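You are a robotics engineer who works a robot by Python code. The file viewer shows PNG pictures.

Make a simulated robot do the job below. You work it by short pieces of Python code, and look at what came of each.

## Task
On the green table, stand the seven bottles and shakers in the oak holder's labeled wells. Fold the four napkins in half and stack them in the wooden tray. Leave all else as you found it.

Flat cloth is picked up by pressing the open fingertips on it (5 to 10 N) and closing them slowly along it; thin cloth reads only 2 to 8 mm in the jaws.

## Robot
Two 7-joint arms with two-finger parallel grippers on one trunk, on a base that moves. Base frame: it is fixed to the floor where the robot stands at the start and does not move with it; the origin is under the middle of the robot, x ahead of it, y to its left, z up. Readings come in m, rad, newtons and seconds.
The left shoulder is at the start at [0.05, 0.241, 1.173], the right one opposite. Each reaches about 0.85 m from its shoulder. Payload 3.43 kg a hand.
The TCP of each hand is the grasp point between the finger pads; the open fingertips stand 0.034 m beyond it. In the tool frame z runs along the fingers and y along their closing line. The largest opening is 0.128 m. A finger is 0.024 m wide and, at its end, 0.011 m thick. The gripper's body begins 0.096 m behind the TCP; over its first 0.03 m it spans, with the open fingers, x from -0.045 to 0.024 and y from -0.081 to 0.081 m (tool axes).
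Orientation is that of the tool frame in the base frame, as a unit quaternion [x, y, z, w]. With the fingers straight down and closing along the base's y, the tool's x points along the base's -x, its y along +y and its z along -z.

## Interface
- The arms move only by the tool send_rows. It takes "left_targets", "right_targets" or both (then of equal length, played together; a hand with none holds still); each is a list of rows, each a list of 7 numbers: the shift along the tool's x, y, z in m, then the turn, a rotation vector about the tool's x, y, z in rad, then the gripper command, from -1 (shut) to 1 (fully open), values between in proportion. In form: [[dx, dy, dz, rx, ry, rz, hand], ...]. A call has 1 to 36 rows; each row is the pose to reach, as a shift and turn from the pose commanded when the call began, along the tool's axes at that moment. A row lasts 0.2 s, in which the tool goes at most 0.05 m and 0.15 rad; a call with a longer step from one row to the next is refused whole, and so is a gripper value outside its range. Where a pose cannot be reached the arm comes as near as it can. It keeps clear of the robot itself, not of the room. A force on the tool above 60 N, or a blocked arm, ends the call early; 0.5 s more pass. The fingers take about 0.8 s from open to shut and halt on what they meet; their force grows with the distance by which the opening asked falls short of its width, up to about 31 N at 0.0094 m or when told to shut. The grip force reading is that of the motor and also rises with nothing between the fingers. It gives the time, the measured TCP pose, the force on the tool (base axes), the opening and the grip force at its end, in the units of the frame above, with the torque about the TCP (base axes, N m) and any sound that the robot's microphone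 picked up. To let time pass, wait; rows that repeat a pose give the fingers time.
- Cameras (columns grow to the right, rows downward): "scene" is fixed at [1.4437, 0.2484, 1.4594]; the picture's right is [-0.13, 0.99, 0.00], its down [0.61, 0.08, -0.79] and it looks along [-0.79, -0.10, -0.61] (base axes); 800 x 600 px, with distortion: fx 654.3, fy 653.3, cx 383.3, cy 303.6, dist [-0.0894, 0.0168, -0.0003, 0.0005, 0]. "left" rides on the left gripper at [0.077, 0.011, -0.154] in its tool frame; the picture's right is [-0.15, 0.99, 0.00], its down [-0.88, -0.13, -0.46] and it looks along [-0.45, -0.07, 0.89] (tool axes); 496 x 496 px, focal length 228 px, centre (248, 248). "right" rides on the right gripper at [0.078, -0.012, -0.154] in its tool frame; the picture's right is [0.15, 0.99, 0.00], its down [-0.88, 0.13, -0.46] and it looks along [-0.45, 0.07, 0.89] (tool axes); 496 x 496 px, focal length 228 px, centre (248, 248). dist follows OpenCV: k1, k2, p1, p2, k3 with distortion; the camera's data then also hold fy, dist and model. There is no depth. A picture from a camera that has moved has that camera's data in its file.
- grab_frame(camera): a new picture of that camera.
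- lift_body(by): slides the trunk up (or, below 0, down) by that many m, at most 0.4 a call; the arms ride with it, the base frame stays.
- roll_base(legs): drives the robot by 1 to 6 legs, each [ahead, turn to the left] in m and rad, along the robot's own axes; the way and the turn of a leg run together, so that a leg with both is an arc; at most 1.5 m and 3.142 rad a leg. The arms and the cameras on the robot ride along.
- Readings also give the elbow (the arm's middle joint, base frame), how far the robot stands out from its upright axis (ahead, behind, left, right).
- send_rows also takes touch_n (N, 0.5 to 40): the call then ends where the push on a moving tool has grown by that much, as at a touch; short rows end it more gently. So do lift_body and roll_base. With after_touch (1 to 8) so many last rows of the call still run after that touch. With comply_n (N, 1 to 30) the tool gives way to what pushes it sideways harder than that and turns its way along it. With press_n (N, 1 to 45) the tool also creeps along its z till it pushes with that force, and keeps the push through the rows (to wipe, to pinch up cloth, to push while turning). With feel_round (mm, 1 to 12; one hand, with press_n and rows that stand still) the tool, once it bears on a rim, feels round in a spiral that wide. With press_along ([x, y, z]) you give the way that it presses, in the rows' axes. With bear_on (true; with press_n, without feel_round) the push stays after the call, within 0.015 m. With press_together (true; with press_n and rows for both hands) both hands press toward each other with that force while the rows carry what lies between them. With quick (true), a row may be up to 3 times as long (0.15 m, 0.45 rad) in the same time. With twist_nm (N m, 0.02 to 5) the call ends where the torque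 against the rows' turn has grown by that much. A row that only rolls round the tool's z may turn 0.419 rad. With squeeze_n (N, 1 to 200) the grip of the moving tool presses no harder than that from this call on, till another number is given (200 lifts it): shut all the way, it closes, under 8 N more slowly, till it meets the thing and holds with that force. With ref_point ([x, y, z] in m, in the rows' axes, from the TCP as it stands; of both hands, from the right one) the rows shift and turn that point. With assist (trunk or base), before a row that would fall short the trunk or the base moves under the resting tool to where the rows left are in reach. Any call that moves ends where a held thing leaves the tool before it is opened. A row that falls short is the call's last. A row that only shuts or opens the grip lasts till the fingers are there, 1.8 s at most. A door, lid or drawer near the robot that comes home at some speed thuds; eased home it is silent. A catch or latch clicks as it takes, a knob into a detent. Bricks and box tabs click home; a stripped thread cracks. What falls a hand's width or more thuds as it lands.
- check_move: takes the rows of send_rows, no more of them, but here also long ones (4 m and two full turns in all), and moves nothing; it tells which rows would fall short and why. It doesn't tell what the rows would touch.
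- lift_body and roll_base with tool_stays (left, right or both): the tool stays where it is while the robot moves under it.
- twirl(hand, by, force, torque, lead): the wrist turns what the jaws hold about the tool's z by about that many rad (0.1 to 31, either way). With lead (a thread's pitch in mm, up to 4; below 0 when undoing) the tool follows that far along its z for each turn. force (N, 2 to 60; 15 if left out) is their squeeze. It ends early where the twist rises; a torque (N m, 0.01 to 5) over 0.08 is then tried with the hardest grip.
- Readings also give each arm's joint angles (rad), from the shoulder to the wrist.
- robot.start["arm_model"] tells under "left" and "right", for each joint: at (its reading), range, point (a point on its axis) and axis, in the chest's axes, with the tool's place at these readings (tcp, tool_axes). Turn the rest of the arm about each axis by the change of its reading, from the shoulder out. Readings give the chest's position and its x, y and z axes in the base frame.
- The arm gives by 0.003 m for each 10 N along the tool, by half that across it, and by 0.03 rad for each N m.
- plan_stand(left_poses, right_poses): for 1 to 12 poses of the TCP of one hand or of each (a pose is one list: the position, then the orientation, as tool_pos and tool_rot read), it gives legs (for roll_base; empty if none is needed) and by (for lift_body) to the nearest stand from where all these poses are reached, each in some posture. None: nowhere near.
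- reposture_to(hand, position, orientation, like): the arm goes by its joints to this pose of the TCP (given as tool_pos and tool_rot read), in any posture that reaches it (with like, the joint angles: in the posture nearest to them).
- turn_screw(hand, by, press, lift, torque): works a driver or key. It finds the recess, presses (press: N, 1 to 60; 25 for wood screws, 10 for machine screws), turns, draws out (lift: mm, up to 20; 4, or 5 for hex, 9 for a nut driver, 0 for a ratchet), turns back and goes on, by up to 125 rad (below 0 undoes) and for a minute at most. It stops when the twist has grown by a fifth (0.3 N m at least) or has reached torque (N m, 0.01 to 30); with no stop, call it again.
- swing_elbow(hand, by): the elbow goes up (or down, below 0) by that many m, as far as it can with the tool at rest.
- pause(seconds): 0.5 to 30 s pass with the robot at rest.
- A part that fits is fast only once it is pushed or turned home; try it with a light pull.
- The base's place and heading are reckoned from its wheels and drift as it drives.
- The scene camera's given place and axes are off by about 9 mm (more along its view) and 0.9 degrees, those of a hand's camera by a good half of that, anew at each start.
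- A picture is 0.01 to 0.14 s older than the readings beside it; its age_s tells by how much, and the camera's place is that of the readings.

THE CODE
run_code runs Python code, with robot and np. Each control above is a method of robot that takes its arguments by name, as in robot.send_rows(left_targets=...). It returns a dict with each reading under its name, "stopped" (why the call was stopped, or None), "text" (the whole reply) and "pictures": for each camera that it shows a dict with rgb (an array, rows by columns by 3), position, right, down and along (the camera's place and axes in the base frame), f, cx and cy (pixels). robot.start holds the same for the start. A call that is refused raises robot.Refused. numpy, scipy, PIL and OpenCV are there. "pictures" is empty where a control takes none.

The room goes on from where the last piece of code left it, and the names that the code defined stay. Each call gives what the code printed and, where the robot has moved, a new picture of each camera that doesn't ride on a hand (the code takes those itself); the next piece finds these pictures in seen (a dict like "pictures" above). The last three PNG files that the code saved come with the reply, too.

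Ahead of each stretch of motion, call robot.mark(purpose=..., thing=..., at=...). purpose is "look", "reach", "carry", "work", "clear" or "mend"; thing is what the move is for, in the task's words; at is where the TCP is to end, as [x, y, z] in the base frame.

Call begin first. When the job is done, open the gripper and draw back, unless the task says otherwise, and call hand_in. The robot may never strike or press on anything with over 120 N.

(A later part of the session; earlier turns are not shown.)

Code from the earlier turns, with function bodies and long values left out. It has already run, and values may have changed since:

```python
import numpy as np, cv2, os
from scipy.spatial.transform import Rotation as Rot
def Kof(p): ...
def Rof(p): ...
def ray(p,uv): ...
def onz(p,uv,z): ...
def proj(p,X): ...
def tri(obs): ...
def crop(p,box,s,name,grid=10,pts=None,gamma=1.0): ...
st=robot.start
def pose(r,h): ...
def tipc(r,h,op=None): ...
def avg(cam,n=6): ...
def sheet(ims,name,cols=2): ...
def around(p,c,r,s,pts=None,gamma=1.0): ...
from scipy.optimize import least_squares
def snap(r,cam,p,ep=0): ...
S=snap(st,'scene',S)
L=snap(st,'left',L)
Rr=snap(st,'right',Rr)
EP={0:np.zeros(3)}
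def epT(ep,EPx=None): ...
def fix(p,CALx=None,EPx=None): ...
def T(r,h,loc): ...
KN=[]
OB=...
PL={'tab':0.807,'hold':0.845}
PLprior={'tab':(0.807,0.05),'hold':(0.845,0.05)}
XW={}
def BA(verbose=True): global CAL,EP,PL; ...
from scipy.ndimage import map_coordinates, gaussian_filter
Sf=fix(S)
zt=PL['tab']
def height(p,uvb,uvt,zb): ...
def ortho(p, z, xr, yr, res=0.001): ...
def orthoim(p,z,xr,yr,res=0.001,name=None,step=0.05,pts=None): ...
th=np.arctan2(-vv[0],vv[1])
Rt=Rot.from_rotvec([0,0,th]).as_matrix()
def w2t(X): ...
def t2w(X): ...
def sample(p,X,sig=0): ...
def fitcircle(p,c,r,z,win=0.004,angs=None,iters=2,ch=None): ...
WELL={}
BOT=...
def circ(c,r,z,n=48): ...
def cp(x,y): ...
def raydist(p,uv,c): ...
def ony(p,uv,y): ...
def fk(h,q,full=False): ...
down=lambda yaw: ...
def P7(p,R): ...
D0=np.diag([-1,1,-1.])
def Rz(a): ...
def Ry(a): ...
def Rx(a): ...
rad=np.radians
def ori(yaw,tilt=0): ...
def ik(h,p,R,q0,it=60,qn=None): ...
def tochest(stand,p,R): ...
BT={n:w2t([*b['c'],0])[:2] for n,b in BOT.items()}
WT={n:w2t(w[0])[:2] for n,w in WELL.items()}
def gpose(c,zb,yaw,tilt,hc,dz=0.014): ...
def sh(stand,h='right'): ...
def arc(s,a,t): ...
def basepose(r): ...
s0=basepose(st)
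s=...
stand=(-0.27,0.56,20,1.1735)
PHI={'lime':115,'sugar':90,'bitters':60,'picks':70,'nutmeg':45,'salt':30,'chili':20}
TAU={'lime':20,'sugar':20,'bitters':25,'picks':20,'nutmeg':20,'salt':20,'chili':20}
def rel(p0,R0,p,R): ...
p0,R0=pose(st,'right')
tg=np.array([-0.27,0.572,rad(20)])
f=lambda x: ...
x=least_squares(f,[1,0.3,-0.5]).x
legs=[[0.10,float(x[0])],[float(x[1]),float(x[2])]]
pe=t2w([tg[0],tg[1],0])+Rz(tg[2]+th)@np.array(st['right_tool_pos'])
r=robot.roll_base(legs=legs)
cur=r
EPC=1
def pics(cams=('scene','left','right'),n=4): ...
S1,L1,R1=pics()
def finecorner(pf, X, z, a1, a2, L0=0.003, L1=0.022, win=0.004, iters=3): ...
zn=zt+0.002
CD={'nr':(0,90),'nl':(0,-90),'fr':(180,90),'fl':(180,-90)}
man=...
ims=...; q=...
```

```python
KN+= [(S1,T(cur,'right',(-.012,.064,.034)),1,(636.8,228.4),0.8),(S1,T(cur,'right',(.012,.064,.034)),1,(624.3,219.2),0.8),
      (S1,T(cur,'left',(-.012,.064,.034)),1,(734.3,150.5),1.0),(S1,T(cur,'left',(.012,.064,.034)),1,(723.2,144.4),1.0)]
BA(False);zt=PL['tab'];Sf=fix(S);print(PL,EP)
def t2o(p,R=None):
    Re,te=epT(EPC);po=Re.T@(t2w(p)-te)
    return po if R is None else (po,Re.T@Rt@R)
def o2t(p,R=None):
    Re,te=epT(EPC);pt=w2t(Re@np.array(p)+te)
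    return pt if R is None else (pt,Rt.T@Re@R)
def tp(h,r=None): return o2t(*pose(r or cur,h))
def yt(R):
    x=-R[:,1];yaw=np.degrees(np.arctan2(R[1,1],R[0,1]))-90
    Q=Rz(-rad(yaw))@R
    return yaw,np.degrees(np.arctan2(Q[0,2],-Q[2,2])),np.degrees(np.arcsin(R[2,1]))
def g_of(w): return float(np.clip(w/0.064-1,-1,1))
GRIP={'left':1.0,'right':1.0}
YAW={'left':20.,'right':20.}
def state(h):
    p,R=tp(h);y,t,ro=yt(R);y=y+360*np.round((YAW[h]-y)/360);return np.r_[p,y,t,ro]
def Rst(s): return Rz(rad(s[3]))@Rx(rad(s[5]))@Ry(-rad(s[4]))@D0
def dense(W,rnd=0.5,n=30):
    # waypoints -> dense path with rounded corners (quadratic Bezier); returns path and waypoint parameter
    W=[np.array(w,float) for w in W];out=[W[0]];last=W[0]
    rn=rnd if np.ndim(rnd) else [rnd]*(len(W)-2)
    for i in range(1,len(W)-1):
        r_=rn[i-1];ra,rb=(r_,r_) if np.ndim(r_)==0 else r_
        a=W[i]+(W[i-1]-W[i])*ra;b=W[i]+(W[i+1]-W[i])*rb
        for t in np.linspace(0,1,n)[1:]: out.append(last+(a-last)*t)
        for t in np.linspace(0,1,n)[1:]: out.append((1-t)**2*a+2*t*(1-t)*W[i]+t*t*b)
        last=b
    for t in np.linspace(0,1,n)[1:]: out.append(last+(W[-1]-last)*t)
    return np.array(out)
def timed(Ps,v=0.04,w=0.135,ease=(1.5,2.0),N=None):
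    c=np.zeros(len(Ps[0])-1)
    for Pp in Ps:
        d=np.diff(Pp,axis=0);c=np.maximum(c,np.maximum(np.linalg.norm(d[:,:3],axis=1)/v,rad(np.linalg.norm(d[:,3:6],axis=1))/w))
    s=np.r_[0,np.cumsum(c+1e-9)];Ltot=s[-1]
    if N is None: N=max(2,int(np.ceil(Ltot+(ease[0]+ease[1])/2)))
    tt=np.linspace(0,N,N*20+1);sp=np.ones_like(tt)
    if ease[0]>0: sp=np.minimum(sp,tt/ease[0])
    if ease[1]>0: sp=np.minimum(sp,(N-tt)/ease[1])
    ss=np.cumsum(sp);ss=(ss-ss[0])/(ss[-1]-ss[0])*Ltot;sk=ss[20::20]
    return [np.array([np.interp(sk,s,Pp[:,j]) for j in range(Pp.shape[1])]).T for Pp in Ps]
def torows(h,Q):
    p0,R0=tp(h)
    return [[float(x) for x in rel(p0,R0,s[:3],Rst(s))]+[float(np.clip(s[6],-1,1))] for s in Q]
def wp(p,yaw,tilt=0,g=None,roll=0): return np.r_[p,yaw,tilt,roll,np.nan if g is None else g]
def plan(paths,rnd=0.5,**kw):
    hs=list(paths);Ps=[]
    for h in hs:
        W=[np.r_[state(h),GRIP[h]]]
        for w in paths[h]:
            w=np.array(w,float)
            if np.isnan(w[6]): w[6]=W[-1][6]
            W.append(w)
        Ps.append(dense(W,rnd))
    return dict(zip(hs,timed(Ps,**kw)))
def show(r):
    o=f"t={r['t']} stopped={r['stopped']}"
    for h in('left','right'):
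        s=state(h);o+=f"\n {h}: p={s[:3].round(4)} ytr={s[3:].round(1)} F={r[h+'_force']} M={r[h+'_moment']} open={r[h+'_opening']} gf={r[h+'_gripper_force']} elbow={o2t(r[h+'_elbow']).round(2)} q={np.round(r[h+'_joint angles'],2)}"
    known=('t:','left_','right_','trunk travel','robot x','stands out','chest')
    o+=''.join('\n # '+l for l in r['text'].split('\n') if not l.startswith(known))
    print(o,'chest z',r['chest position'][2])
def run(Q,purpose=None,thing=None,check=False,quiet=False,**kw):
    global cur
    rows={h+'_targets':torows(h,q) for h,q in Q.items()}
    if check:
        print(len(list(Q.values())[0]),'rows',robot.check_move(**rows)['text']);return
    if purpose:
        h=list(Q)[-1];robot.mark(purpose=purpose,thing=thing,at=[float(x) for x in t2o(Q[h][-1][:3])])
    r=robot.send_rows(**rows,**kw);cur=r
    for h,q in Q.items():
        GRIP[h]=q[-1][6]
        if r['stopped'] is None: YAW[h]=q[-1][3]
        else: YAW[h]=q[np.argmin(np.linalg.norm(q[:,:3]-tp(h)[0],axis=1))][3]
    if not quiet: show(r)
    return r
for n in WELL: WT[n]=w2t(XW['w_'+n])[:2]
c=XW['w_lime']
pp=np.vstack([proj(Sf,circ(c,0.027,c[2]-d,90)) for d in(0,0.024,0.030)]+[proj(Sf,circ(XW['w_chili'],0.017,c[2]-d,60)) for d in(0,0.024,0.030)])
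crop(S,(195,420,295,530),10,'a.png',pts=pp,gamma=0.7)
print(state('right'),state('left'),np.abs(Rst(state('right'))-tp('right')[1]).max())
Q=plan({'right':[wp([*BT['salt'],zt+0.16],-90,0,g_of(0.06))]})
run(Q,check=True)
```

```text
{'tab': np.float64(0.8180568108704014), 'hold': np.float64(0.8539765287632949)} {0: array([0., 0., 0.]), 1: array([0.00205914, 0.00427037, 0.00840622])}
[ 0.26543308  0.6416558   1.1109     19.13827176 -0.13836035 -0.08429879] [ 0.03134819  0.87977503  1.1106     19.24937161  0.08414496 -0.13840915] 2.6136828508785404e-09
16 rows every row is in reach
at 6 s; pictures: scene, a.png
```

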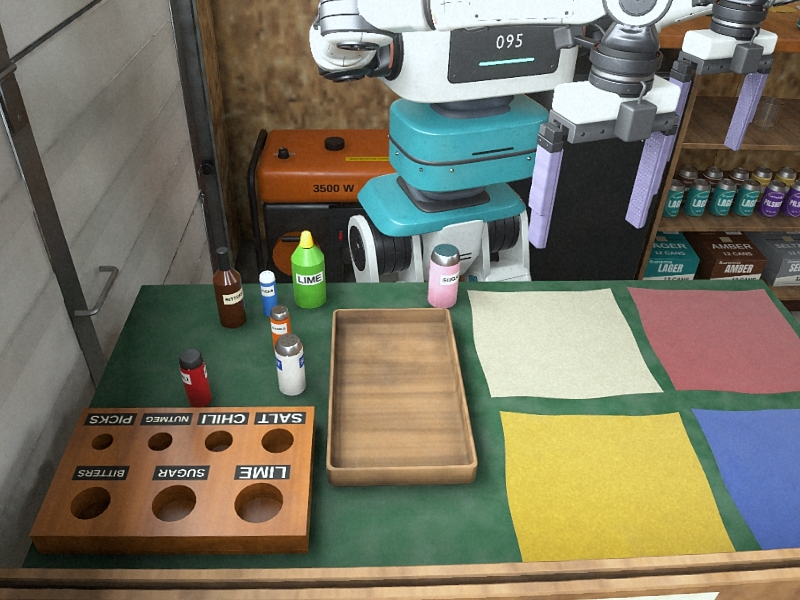

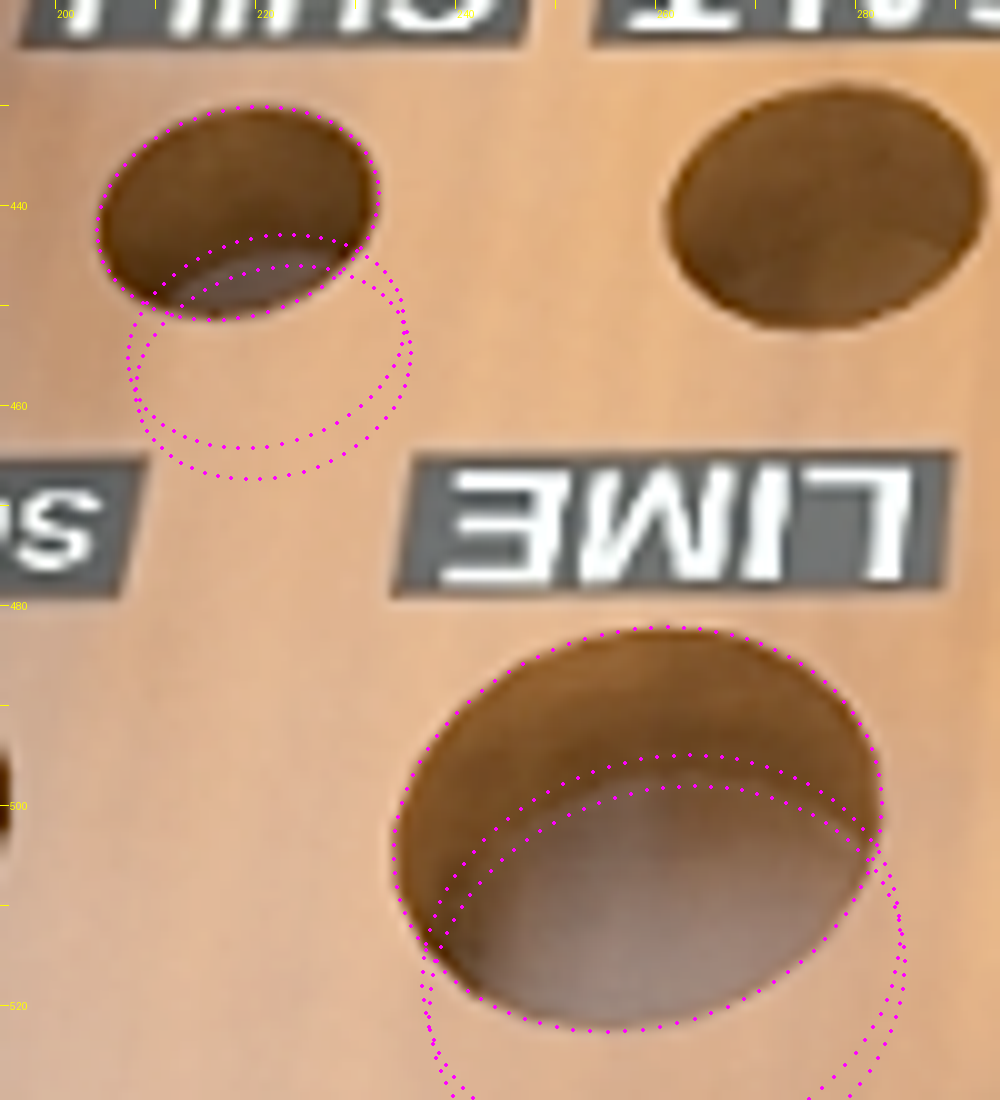

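```python
r=run(Q,'reach','salt shaker')
S2,R2=pics(('scene','right'))
crop(R2,(0,0,496,340),3,'a.png',pts=[proj(fix(R2),t2w([*BT[n],zt+BOT[n]['h']])) for n in BT]+[proj(fix(R2),XW['w_'+n]) for n in WT])
```

```text
t=9.4 stopped=None
 left: p=[0.0316 0.8799 1.1106] ytr=[19.2  0.1 -0.1] F=[0.5, 0.2, 0.7] M=[0.06, 0.03, 0.19] open=0.128 gf=0.0 elbow=[-0.2   1.07  1.29] q=[ 2.15  0.82 -1.7   1.91  2.04 -1.72  1.09]
 right: p=[0.2481 0.2785 0.9777] ytr=[-90.    0.1   0.1] F=[-0.3, 2.2, 0.3] M=[-0.44, 0.06, -0.1] open=0.0611 gf=0.1 elbow=[0.02 0.09 1.2 ] q=[ 2.09  1.39 -2.03  1.83 -1.47  1.6  -0.81]
 # right joints allow a turn about the tool's z of: [3.84, -2.094] chest z 1.1731
at 9 s; pictures: scene, a.png
```

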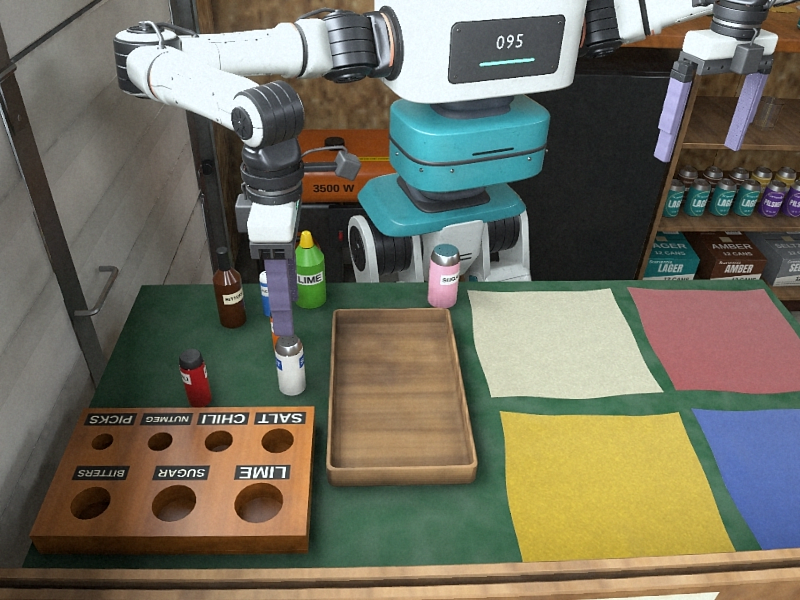

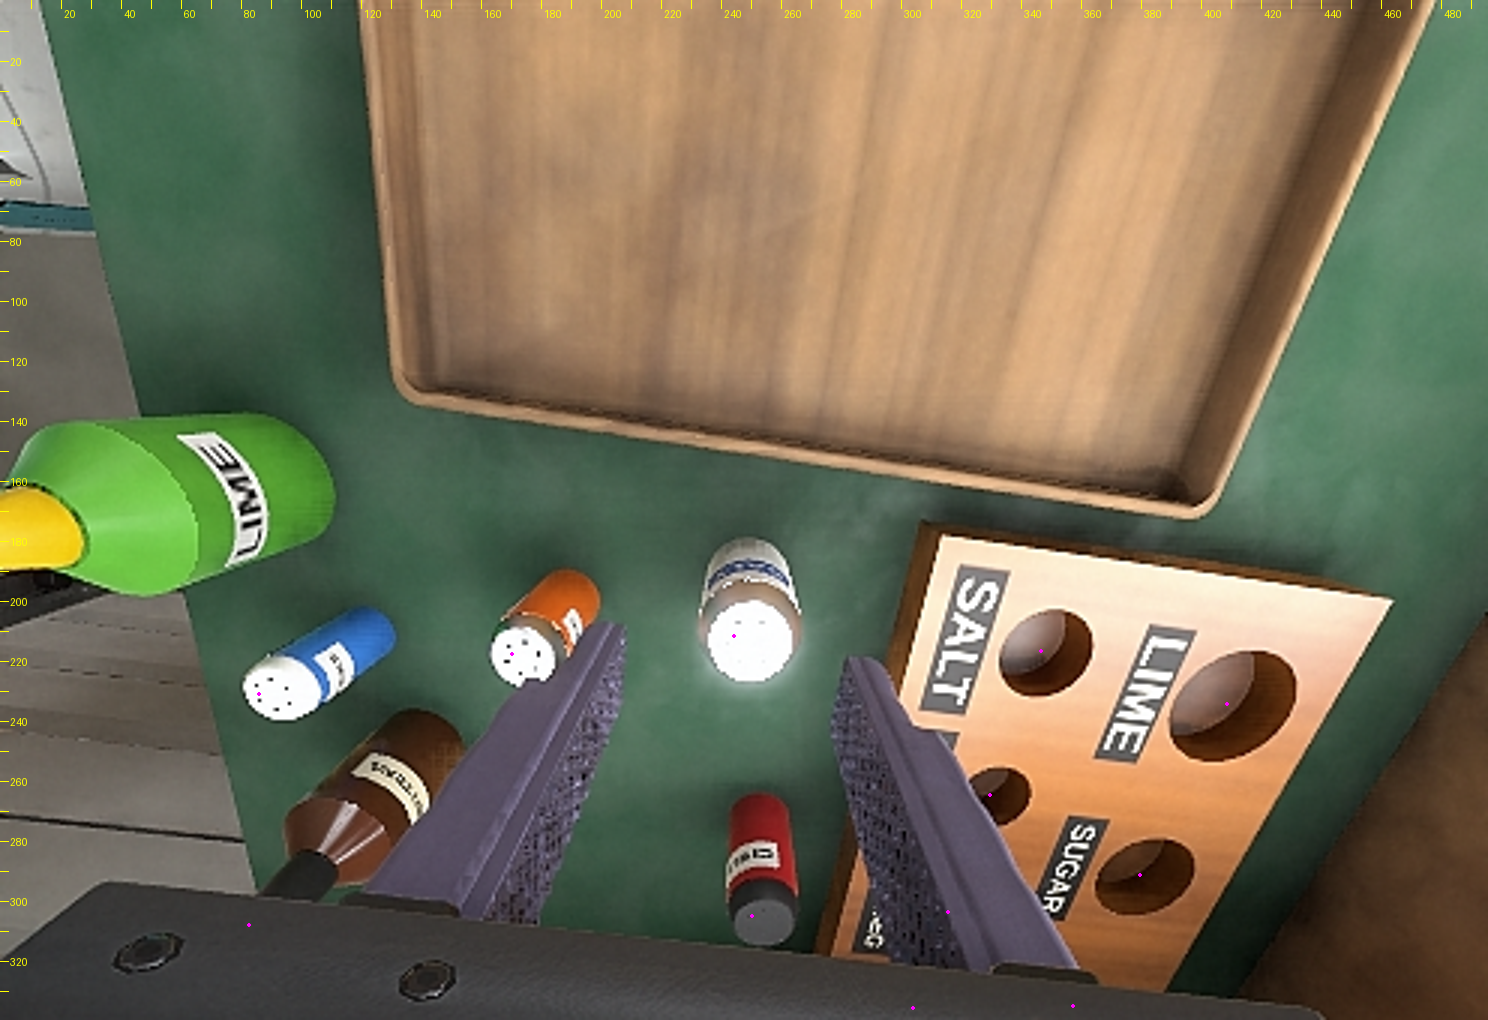

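```python
def fitdisc(pf,c,r,z,win=0.003,angs=None,iters=3,sign=0,fixr=False,verbose=False):
    c=np.array(c[:2],float)
    angs=np.linspace(0,2*np.pi,72,endpoint=False) if angs is None else rad(np.array(angs,float))+th
    for it in range(iters):
        E=[];ds=np.arange(-win,win+1e-9,0.0001)
        for a in angs:
            d=np.array([np.cos(a),np.sin(a)])
            v=sample(pf,np.c_[c+np.outer(r+ds,d),np.full(len(ds),z)])
            G=np.gradient(gaussian_filter(v,(4,0),mode='nearest'),axis=0)
            g=np.linalg.norm(G,axis=1) if sign==0 else sign*G.sum(1)
            k=np.argmax(g)
            if 2<k<len(ds)-3:
                w=np.clip(g-0.6*g[k],0,None)*(np.abs(ds-ds[k])<0.0012)
                if w.sum()>0: E.append(c+(r+(w*ds).sum()/w.sum())*d)
        E=np.array(E)
        s=least_squares(lambda x:np.linalg.norm(E-x[:2],axis=1)-(r if fixr else x[2]),[*c,r],loss='cauchy',f_scale=0.0003,x_scale=0.001)
        c=s.x[:2];r=r if fixr else s.x[2];win=max(0.002,win*0.75)
    return np.array([*c,z]),r,np.median(np.abs(s.fun)),E
R2f=fix(R2);pp=[]
for n in('salt','lime','sugar'):
    c,r_,e,E=fitdisc(R2f,XW['w_'+n],WELL[n][1],PL['hold'],0.004,sign=1);print(n,(c-XW['w_'+n]).round(4),2*r_,e)
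    OB['w_'+n][1].append((R2,tuple(proj(R2f,c))));pp+=list(proj(R2f,np.c_[E,np.full(len(E),c[2])]))
for n,uv,r0 in(('salt',(249.3,213),.013),('nutmeg',(174,218.3),.0095),('picks',(93,232),.008),('chili',(254.3,305.7),.0125)):
    z=zt+BOT[n]['h'];c,r_,e,E=fitdisc(R2f,onz(R2f,uv,z),r0,z,0.002);print(n,proj(R2f,c).round(1),uv,2*r_,e)
    pp+=list(proj(R2f,np.c_[E,np.full(len(E),c[2])]))+[proj(R2f,c)]
Re,te=epT(1);pp+=list(proj(R2f,tipc(cur,'right')@Re.T+te))
crop(R2,(70,170,290,320),7,'a.png',pts=pp)
crop(R2,(270,165,480,320),7,'b.png',pts=pp)
Sf=fix(S);pp=[]
for n,uv,r0 in(('salt',(287.9,339.3),.013),('nutmeg',(278.9,308.5),.0095),('picks',(266.5,272.5),.008),('chili',(190.1,355.1),.0125)):
    z=zt+BOT[n]['h'];pp+=list(proj(Sf,circ(onz(Sf,uv,z),r0,z,24)))
crop(S,(170,260,320,410),8,'c.png',pts=pp,gamma=0.8)
```

```text
salt [ 0.0028 -0.0009  0.    ] 0.03907988905798333 0.00016232284290691214
lime [ 0.0032 -0.001   0.    ] 0.05402762733941003 0.0001556851238859111
sugar [ 0.0034 -0.0016  0.    ] 0.04890519293275078 0.00019599612841869618
salt [249.6 213.7] (249.3, 213) 0.02856674974927422 0.00018869026859022735
nutmeg [173.9 218.7] (174, 218.3) 0.022251500800055588 0.00018611654848252508
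picks [ 92.9 232.8] (93, 232) 0.016876726155157375 0.0006307996190482706
chili [254.3 307.3] (254.3, 305.7) 0.026543588731180533 0.0002121079766501978
at 9 s; pictures: a.png, b.png, c.png
```

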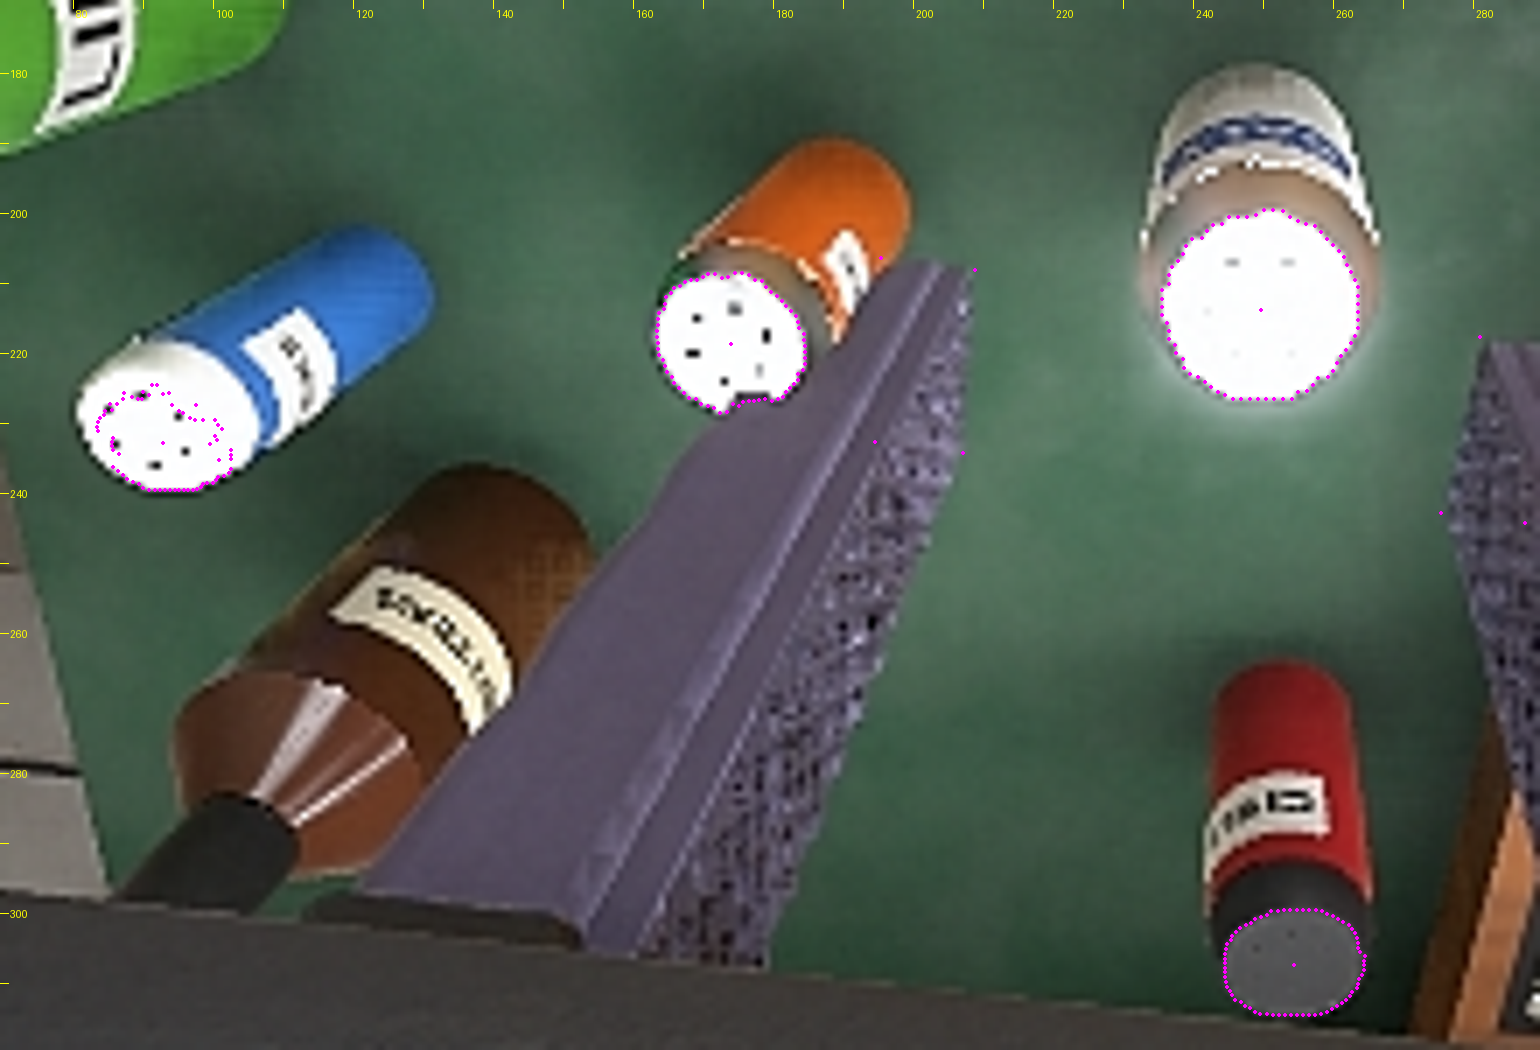

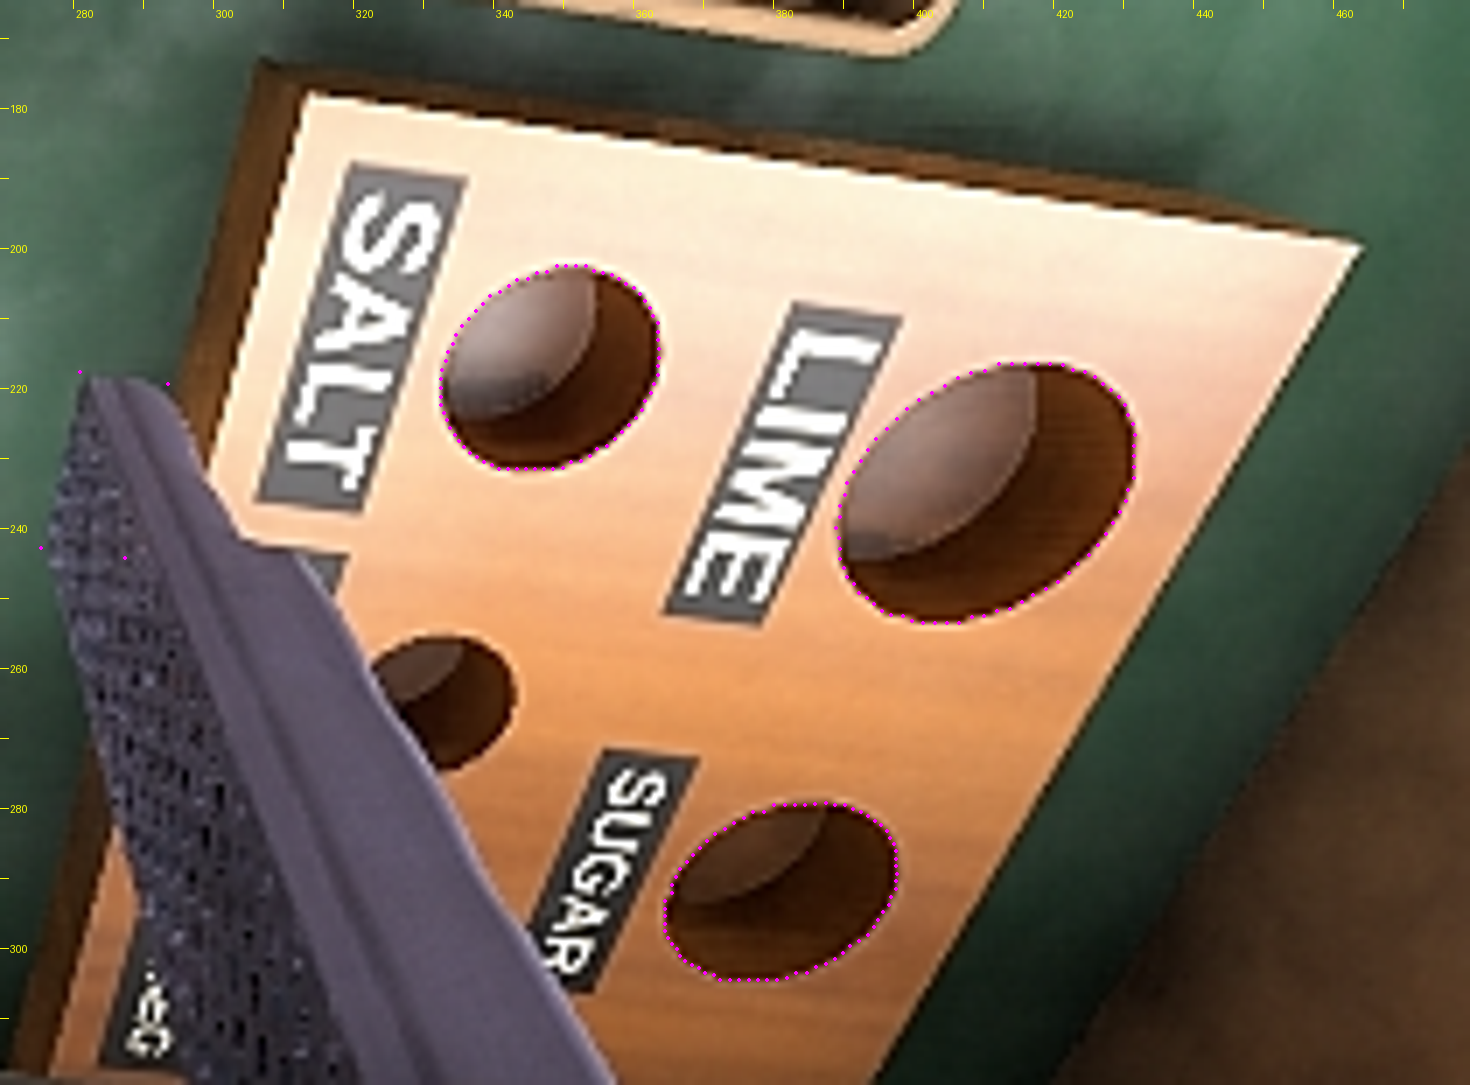

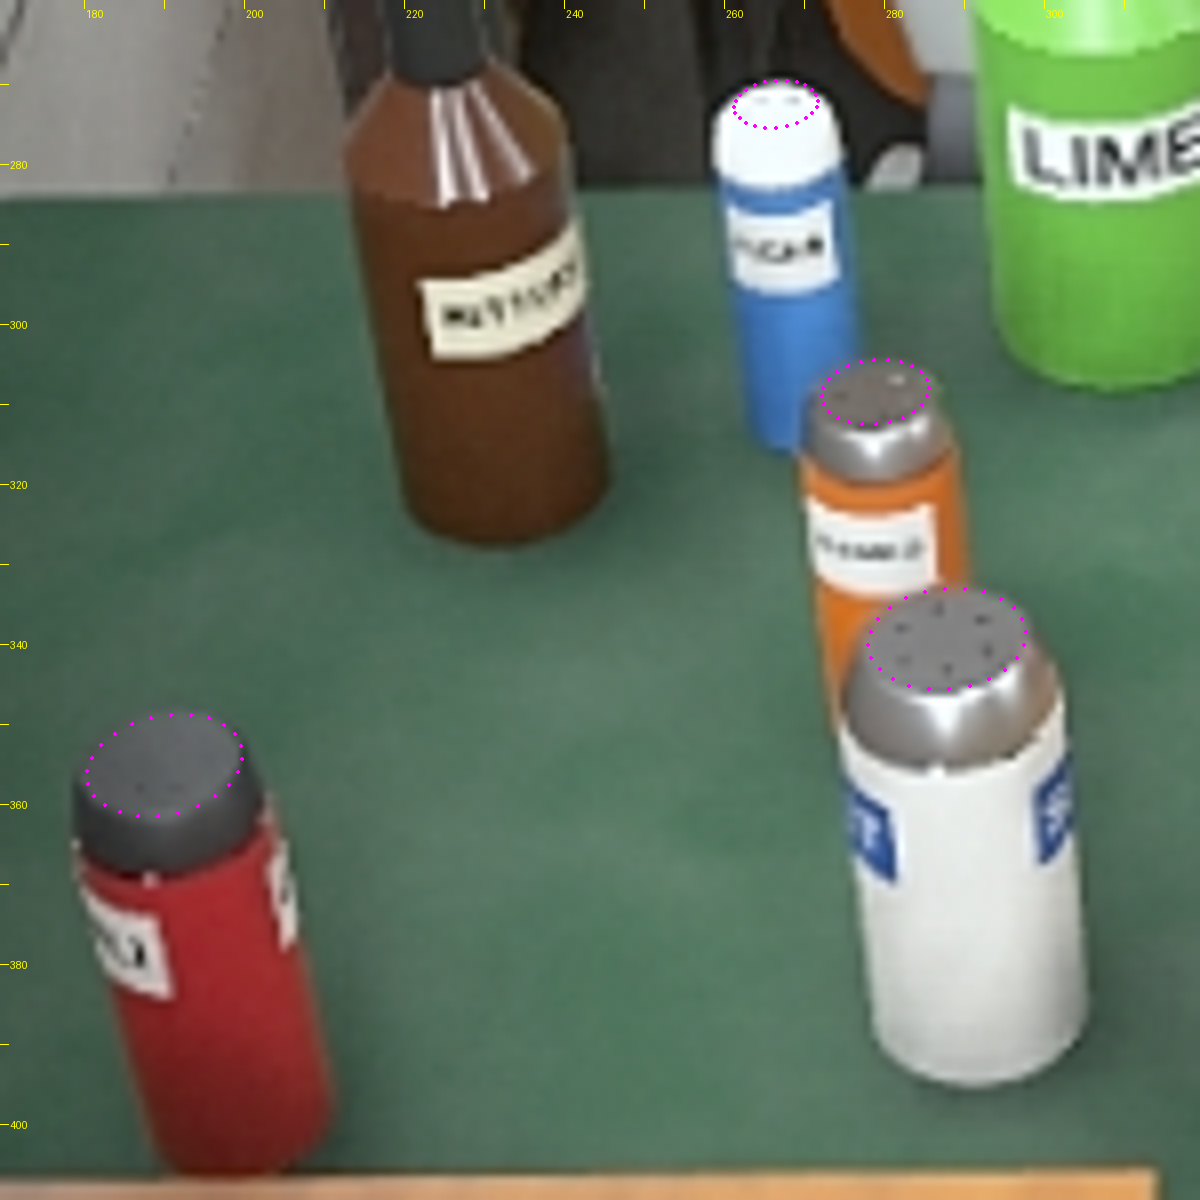

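```python
OB['picks'][1].append((R2,(90.6,230.9)));OB['nutmeg'][1].append((R2,(173.7,218.7)))
OB['salt']=(None,[(S,(287.9,339.3)),(R2,(249.6,213.6))]);OB['chili']=(None,[(S,(190.1,355.1)),(R2,(254.3,307.2))])
OB['h_fl'][1].append((R2,(464.5,199.4)));OB['h_nl'][1].append((R2,(313.2,177.4)))
OB['h_nlb']=('tab',[(R2,(306.5,172.5))])
w=cur['right_opening']/2
KN+=[(R2,T(cur,'right',(.012,-w,.034)),1,(208.5,207.5),0.6),(R2,T(cur,'right',(.012,w,.034)),1,(281.5,218.3),0.6),(R2,T(cur,'right',(-.012,w,.034)),1,(276.2,242.7),0.8)]
BA();zt=PL['tab']
def upd():
    global zt,Sf
    zt=PL['tab'];Sf=fix(S)
    for n in WELL: WT[n]=w2t(XW['w_'+n])[:2]
    for n in BT:
        if n in XW: BT[n]=w2t(XW[n])[:2];BOT[n]['h']=XW[n][2]-zt
    print({n:(BT[n].round(4).tolist(),round(BOT[n]['h'],4),WT[n].round(4).tolist()) for n in BT})
upd();print(state('right'))
```

```text
bitters [ 0.6791 -0.0806  0.9531] [[-0.2, -0.0], [0.2, -0.0]]
picks [ 0.6502 -0.0261  0.8963] [[-0.0, 0.7], [0.6, -0.0], [-0.2, 0.4]]
sugar [0.5798 0.244  0.9182] [[-0.1, 0.1], [0.2, 0.3], [-0.1, -0.3]]
nutmeg [0.7355 0.0147 0.8968] [[-0.2, 0.2], [0.2, 0.1], [-0.1, -0.0]]
tcorner [ 0.6043 -0.2676  0.8172] [[0.1, 0.1], [-0.1, 0.0]]
cream_nr [0.5458 0.2849 0.8196] [[-0.1, 0.6], [0.3, -0.4], [0.2, -0.0], [-0.3, 0.1]]
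cream_nl [0.5054 0.5315 0.8191] [[-0.0, 0.1], [-0.1, -0.0], [-0.1, 0.3], [0.3, -0.1]]
cream_fr [0.7947 0.3233 0.8196] [[0.1, 0.1], [-0.0, -0.6], [-0.2, 0.2]]
cream_fl [0.7542 0.57   0.8189] [[-0.1, 0.1], [-0.3, 0.2], [0.5, 0.0]]
red_nr [0.498  0.5613 0.8185] [[-0.3, -0.1], [0.7, -0.1], [-0.3, 0.1], [-0.1, 0.1]]
red_nl [0.4672 0.81   0.8193] [[0.2, -0.0], [-0.1, -0.1]]
red_fr [0.7483 0.5884 0.819 ] [[-0.2, 0.0], [-0.2, -0.1], [0.3, 0.4]]
red_fl [0.7192 0.8377 0.8193] [[0.2, 0.3], [-0.1, -0.3]]
yellow_nr [0.8194 0.3346 0.8189] [[-0.1, -0.1], [-0.1, 0.1], [0.2, 0.2]]
yellow_nl [0.7917 0.5826 0.819 ] [[-0.3, -0.2], [-0.4, 0.6], [0.6, -0.0], [0.3, 0.2]]
yellow_fr [1.0705 0.359  0.8192] [[0.0, -0.0]]
yellow_fl [1.043  0.6055 0.8192] [[0.0, 0.0]]
blue_nr [0.7836 0.6013 0.8196] [[-0.3, 0.1], [0.4, 0.1]]
blue_fr [1.0337 0.6359 0.8192] [[0.0, 0.0]]
blue_nl [0.7453 0.8458 0.8192] [[0.0, 0.0]]
w_picks [ 0.9711 -0.1542  0.8538] [[-0.0, -0.0]]
w_nutmeg [ 0.9602 -0.0832  0.8538] [[-0.0, -0.0]]
w_chili [ 0.9492 -0.0119  0.8538] [[0.0, -0.0]]
w_salt [0.9381 0.0591 0.8538] [[-0.0, -0.1], [0.1, -0.0]]
w_bitters [ 1.0581 -0.1277  0.8538] [[0.0, -0.0]]
w_sugar [ 1.0438 -0.0339  0.8539] [[-0.1, 0.0], [-0.0, -0.3]]
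w_lime [1.0293 0.0601 0.8538] [[-0.1, -0.0], [0.0, -0.1]]
h_fl [1.0634 0.1211 0.8538] [[0.3, 0.1], [-0.6, 0.3], [-0.3, -0.1]]
h_nl [0.8749 0.0921 0.8539] [[0.2, 0.1], [0.0, -0.2], [0.0, 0.2]]
h_flb [1.063  0.1206 0.8173] [[-0.0, 0.1], [0.1, -0.2]]
salt [0.8105 0.0465 0.9064] [[-0.2, -0.1], [0.0, -0.1]]
chili [ 0.8535 -0.0742  0.9021] [[-0.3, -0.2], [0.1, -0.3]]
h_nlb [0.8758 0.0919 0.8172] [[0.0, -0.0]]
{'scene': [-0.0059, -0.0043, -0.0104, 0.0059, 0.0155, -0.0036], 'left': [-0.0003, 0.0038, -0.0011, 0.0048, 0.0128, -0.0022], 'right': [0.0032, 0.0009, 0.006, -0.01, 0.004, 0.0047]} {0: [0.0, 0.0, 0.0], 1: [-0.0004, 0.0072, 0.0058]} {'tab': np.float64(0.817214545886508), 'hold': np.float64(0.8538360593256803)} 34.334765874109294
{'bitters': ([0.103, 0.1729], np.float64(0.1359), [0.4706, 0.0695]), 'picks': ([0.0826, 0.2312], np.float64(0.0791), [0.3806, 0.0563]), 'nutmeg': ([0.1731, 0.2586], np.float64(0.0796), [0.3805, 0.1281]), 'sugar': ([0.0535, 0.5087], np.float64(0.101), [0.4705, 0.1643]), 'lime': ([0.0427, 0.2914], np.float64(0.1284), [0.4703, 0.2594]), 'salt': ([0.252, 0.2788], np.float64(0.0892), [0.3801, 0.2722]), 'chili': ([0.2764, 0.153], np.float64(0.0849), [0.3804, 0.2003])}
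[ 2.45951496e-01  2.79649683e-01  9.77700000e-01 -9.01945639e+01
  8.65989912e-02  7.51287899e-02]
at 9 s; pictures: none, as the robot has not moved
```

```python
def withgrip(Q,h,g,n=1):
    q=Q[h];e=q[-1].copy();e[6]=g;return {h:np.vstack([q]+[e]*n)}
c=BT['salt']
Q=plan({'right':[wp([*c,zt+0.125],-90),wp([*c,zt+0.074],-90)]},v=0.025)
Q=withgrip(Q,'right',-1)
r=run(Q,'reach','salt shaker',squeeze_n=14)
S3,R3=pics(('scene','right'))
def cyl(c,r,z0,z1,n=40): 
    cw=t2w([c[0],c[1],0]);return np.vstack([circ(cw,r,z0,n),circ(cw,r,z1,n)])
pp=list(proj(fix(R3),circ(XW['salt'],0.0138,XW['salt'][2])))+list(proj(fix(R3),circ(XW['salt'],0.0185,zt)))
crop(R3,(170,170,330,330),7,'a.png',pts=pp)
```

```text
t=12.6 stopped=None
 left: p=[0.031  0.8815 1.1107] ytr=[19.1  0.1 -0.1] F=[0.6, 0.4, 0.8] M=[-0.02, 0.08, 0.19] open=0.128 gf=0.0 elbow=[-0.2   1.07  1.29] q=[ 2.15  0.82 -1.7   1.91  2.04 -1.72  1.09]
 right: p=[0.2523 0.2787 0.8912] ytr=[-90.1  -0.2  -0.2] F=[1.0, 1.6, 0.0] M=[-0.25, 0.03, 0.04] open=0.036 gf=11.8 elbow=[0.02 0.1  1.19] q=[ 1.97  1.35 -2.17  1.79 -1.53  1.34 -0.83]
 # right joints allow a turn about the tool's z of: [3.84, -2.094] chest z 1.173
at 13 s; pictures: scene, a.png
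```

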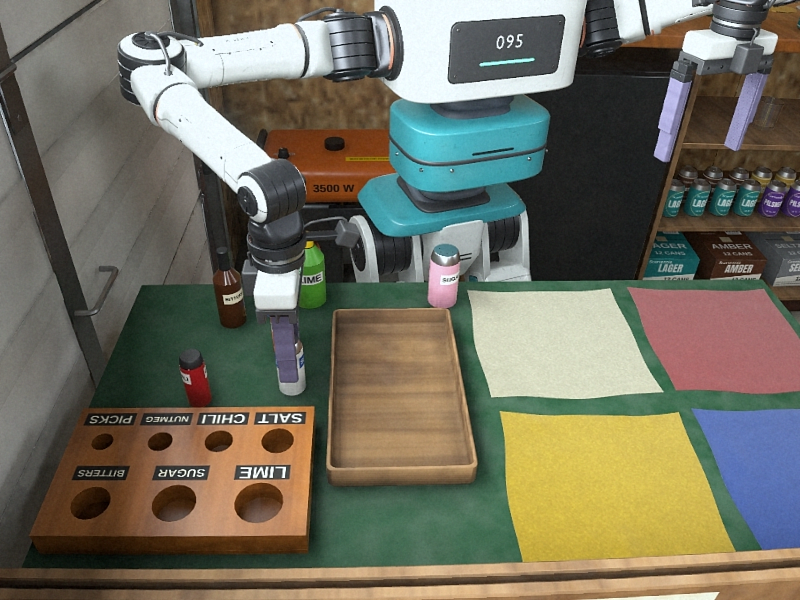

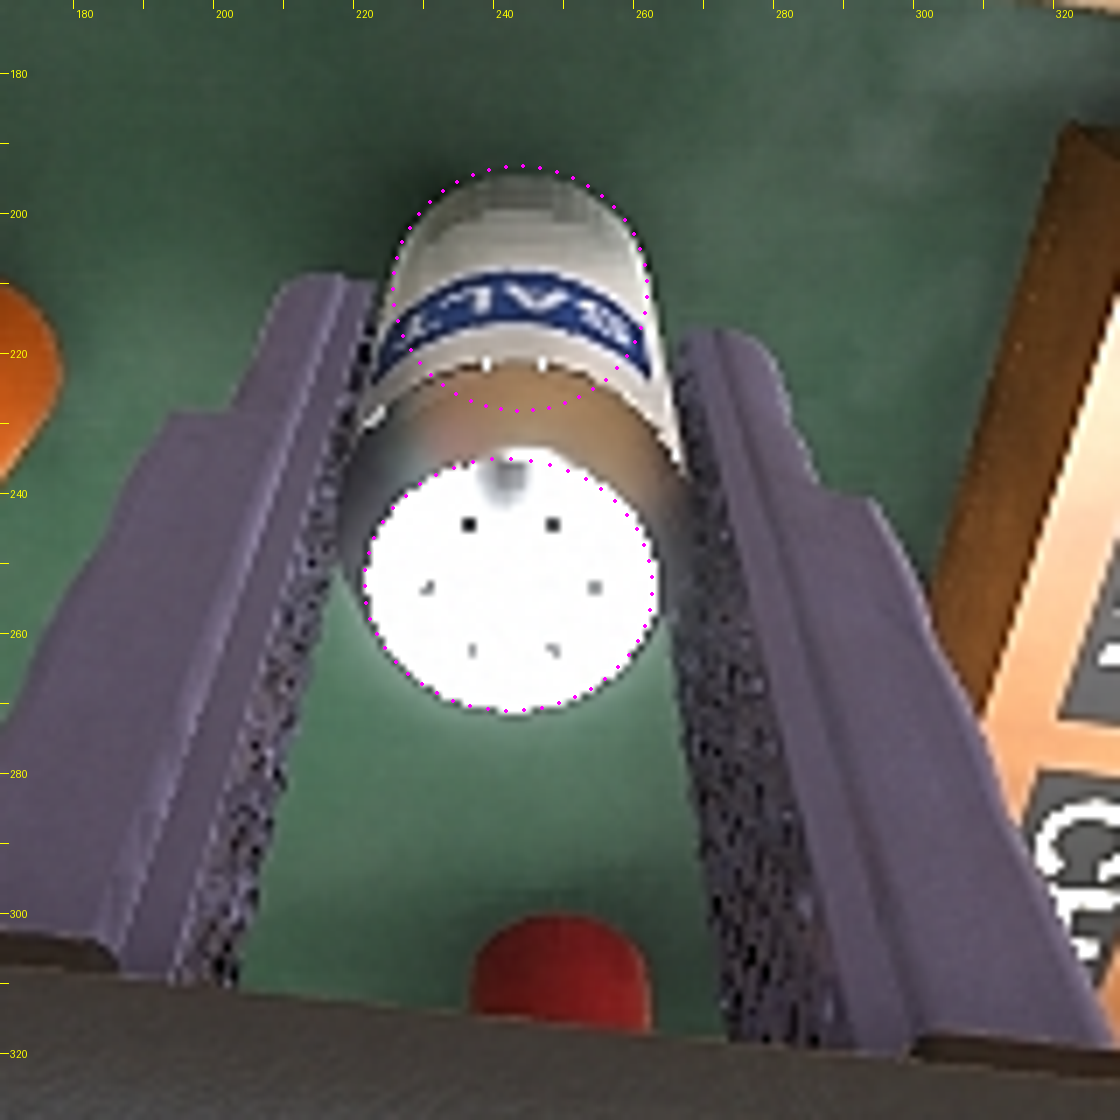

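```python
def grasped(n,c=None):
    global HB,HA,HN
    p,R=tp('right');c=BT[n] if c is None else c
    HB=R.T@(np.r_[c,zt]-p);HA=R.T@np.array([0,0,1.]);HN=n
    print('base in tool',HB.round(4),'axis',HA.round(4))
def tcp_for(base,yaw,tilt=0): return np.array(base)-ori(yaw,tilt)@HB
def basept():
    p,R=tp('right');return p+R@HB,R@HA
grasped('salt');zh=PL['hold']
Q=plan({'right':[wp(tcp_for([*BT['salt'],zh+0.04],-90),-90),wp(tcp_for([*WT['salt'],zh+0.04],-90),-90),wp(tcp_for([*WT['salt'],zh+0.008],-90),-90)]},rnd=[(0.5,0.35),(0.35,0.8)],v=0.03)
r=run(Q,'carry','salt shaker')
def hovercheck(n,rb,gam=0.8):
    Sx,Rx_=pics(('scene','right'));b,a=basept();print('base',b.round(4),'axis',a.round(4),'well',WT[n].round(4))
    ims=[]
    for p,rr,s in((Sx,36,11),(Rx_,50,8)):
        pf=fix(p);pp=list(proj(pf,circ(t2w(b),rb,b[2])))+list(proj(pf,circ(XW['w_'+n],WELL[n][1],PL['hold'],24)))
        ims.append(around(p,proj(pf,t2w(b)),rr,s,pp,gam))
    sheet(ims,'a.png');os.remove('/tmp/t.png');return Sx,Rx_
S4,R4=hovercheck('salt',0.0182)
```

```text
base in tool [-0.0001 -0.0001  0.074 ] axis [ 0.003  -0.0026 -1.    ]
t=14.8 stopped=None
 left: p=[0.031  0.8815 1.1107] ytr=[19.1  0.1 -0.1] F=[0.6, 0.3, 1.3] M=[-0.04, 0.08, 0.16] open=0.128 gf=0.2 elbow=[-0.2   1.07  1.29] q=[ 2.15  0.82 -1.7   1.91  2.04 -1.72  1.09]
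 right: p=[0.3803 0.2735 0.9359] ytr=[-90.1   0.2  -0. ] F=[0.9, 1.7, 0.3] M=[-0.31, 0.1, 0.05] open=0.036 gf=12.4 elbow=[0.1  0.17 1.22] q=[ 1.85  1.   -2.06  1.13 -1.33  1.41 -1.16]
 # right joints allow a turn about the tool's z of: [4.189, -1.745] chest z 1.173
base [0.3801 0.2731 0.8619] axis [-0.0024  0.0058  1.    ] well [0.3801 0.2722]
at 15 s; pictures: scene, a.png
```

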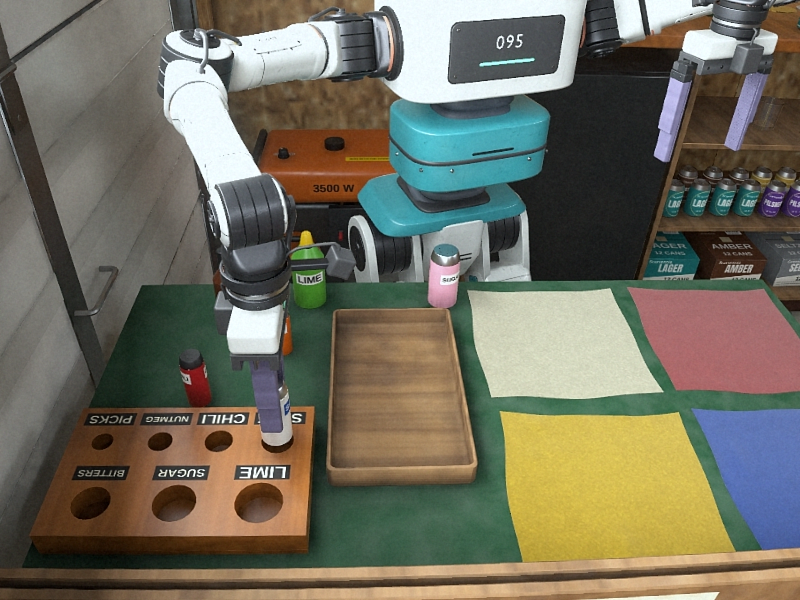

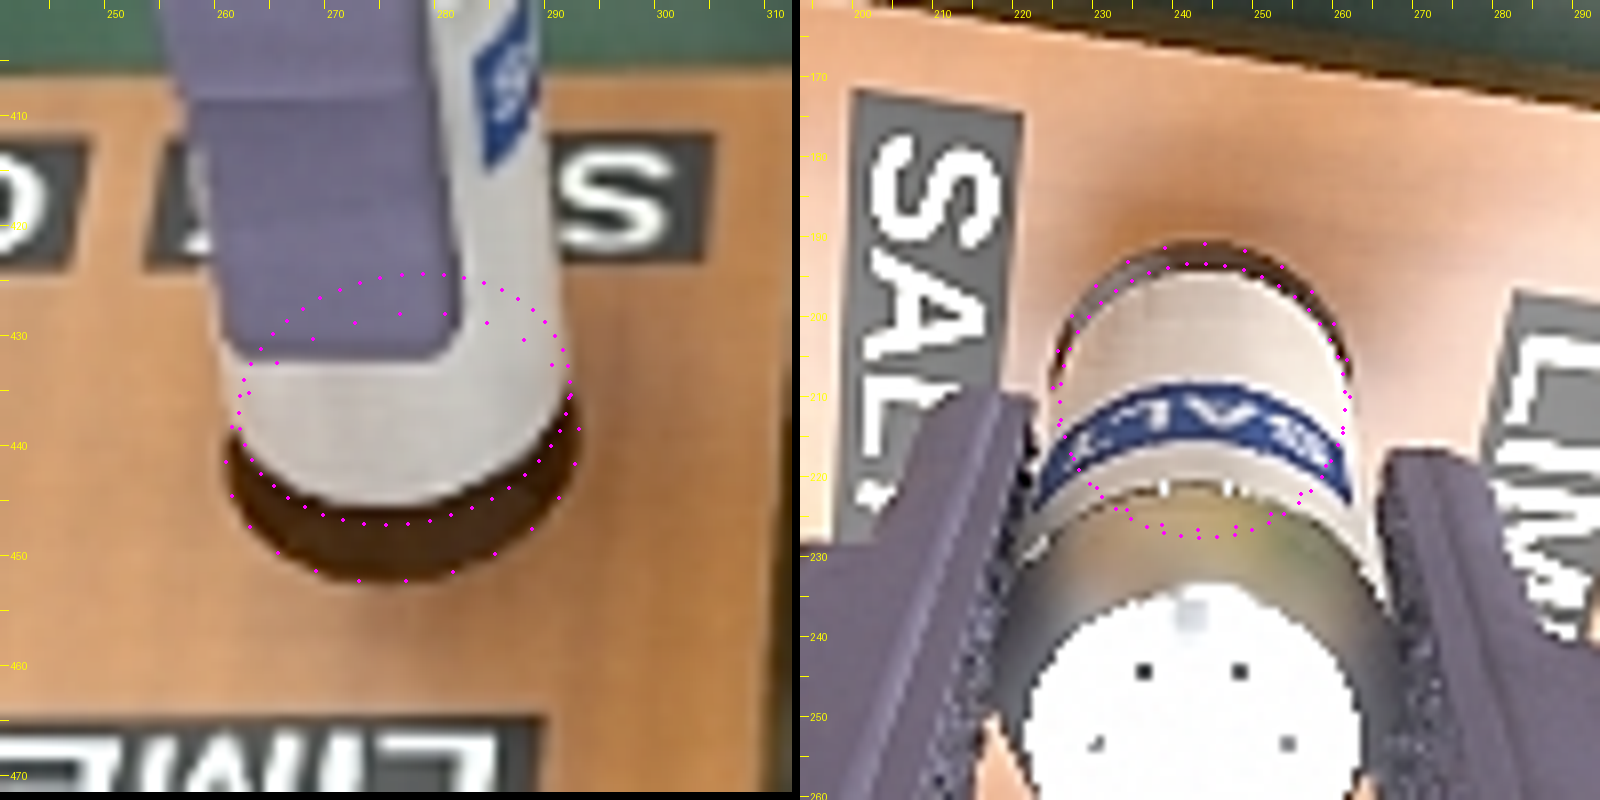

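```python
def insert(n,name,d=(0,0),zb=None,touch=7):
    s=state('right');b,a=basept();zb=zh-0.0295 if zb is None else zb
    p1=s[:3]+[d[0],d[1],-(b[2]-zh-0.003)];p2=p1.copy();p2[2]=s[2]+zb-b[2]
    z=np.arange(p1[2],p2[2],-0.0048)[1:].tolist()+[p2[2]]
    Q={'right':np.array([np.r_[p1,s[3:],-1]]+[np.r_[p1[:2],zz,s[3:],-1] for zz in z])}
    r=run(Q,'carry',name,touch_n=touch);b,a=basept();print('base',b.round(4),'depth',round(zh-b[2],4))
    return r
r=insert('salt','salt shaker',(0,-0.0003))
```

```text
t=16.7 stopped=None
 left: p=[0.031  0.8814 1.1107] ytr=[19.1  0.1 -0.1] F=[0.6, 0.3, 1.3] M=[-0.04, 0.08, 0.17] open=0.128 gf=0.0 elbow=[-0.2   1.07  1.29] q=[ 2.15  0.82 -1.7   1.91  2.04 -1.72  1.09]
 right: p=[0.38   0.2722 0.8992] ytr=[-90.    0.2  -0.1] F=[-0.6, -0.3, 2.2] M=[-0.12, -0.01, 0.05] open=0.036 gf=11.8 elbow=[0.1  0.18 1.2 ] q=[ 1.78  0.99 -2.06  1.12 -1.33  1.34 -1.16]
 # right joints allow a turn about the tool's z of: [4.189, -1.745] chest z 1.173
base [0.3797 0.2718 0.8252] depth 0.0286
at 17 s; pictures: scene
```

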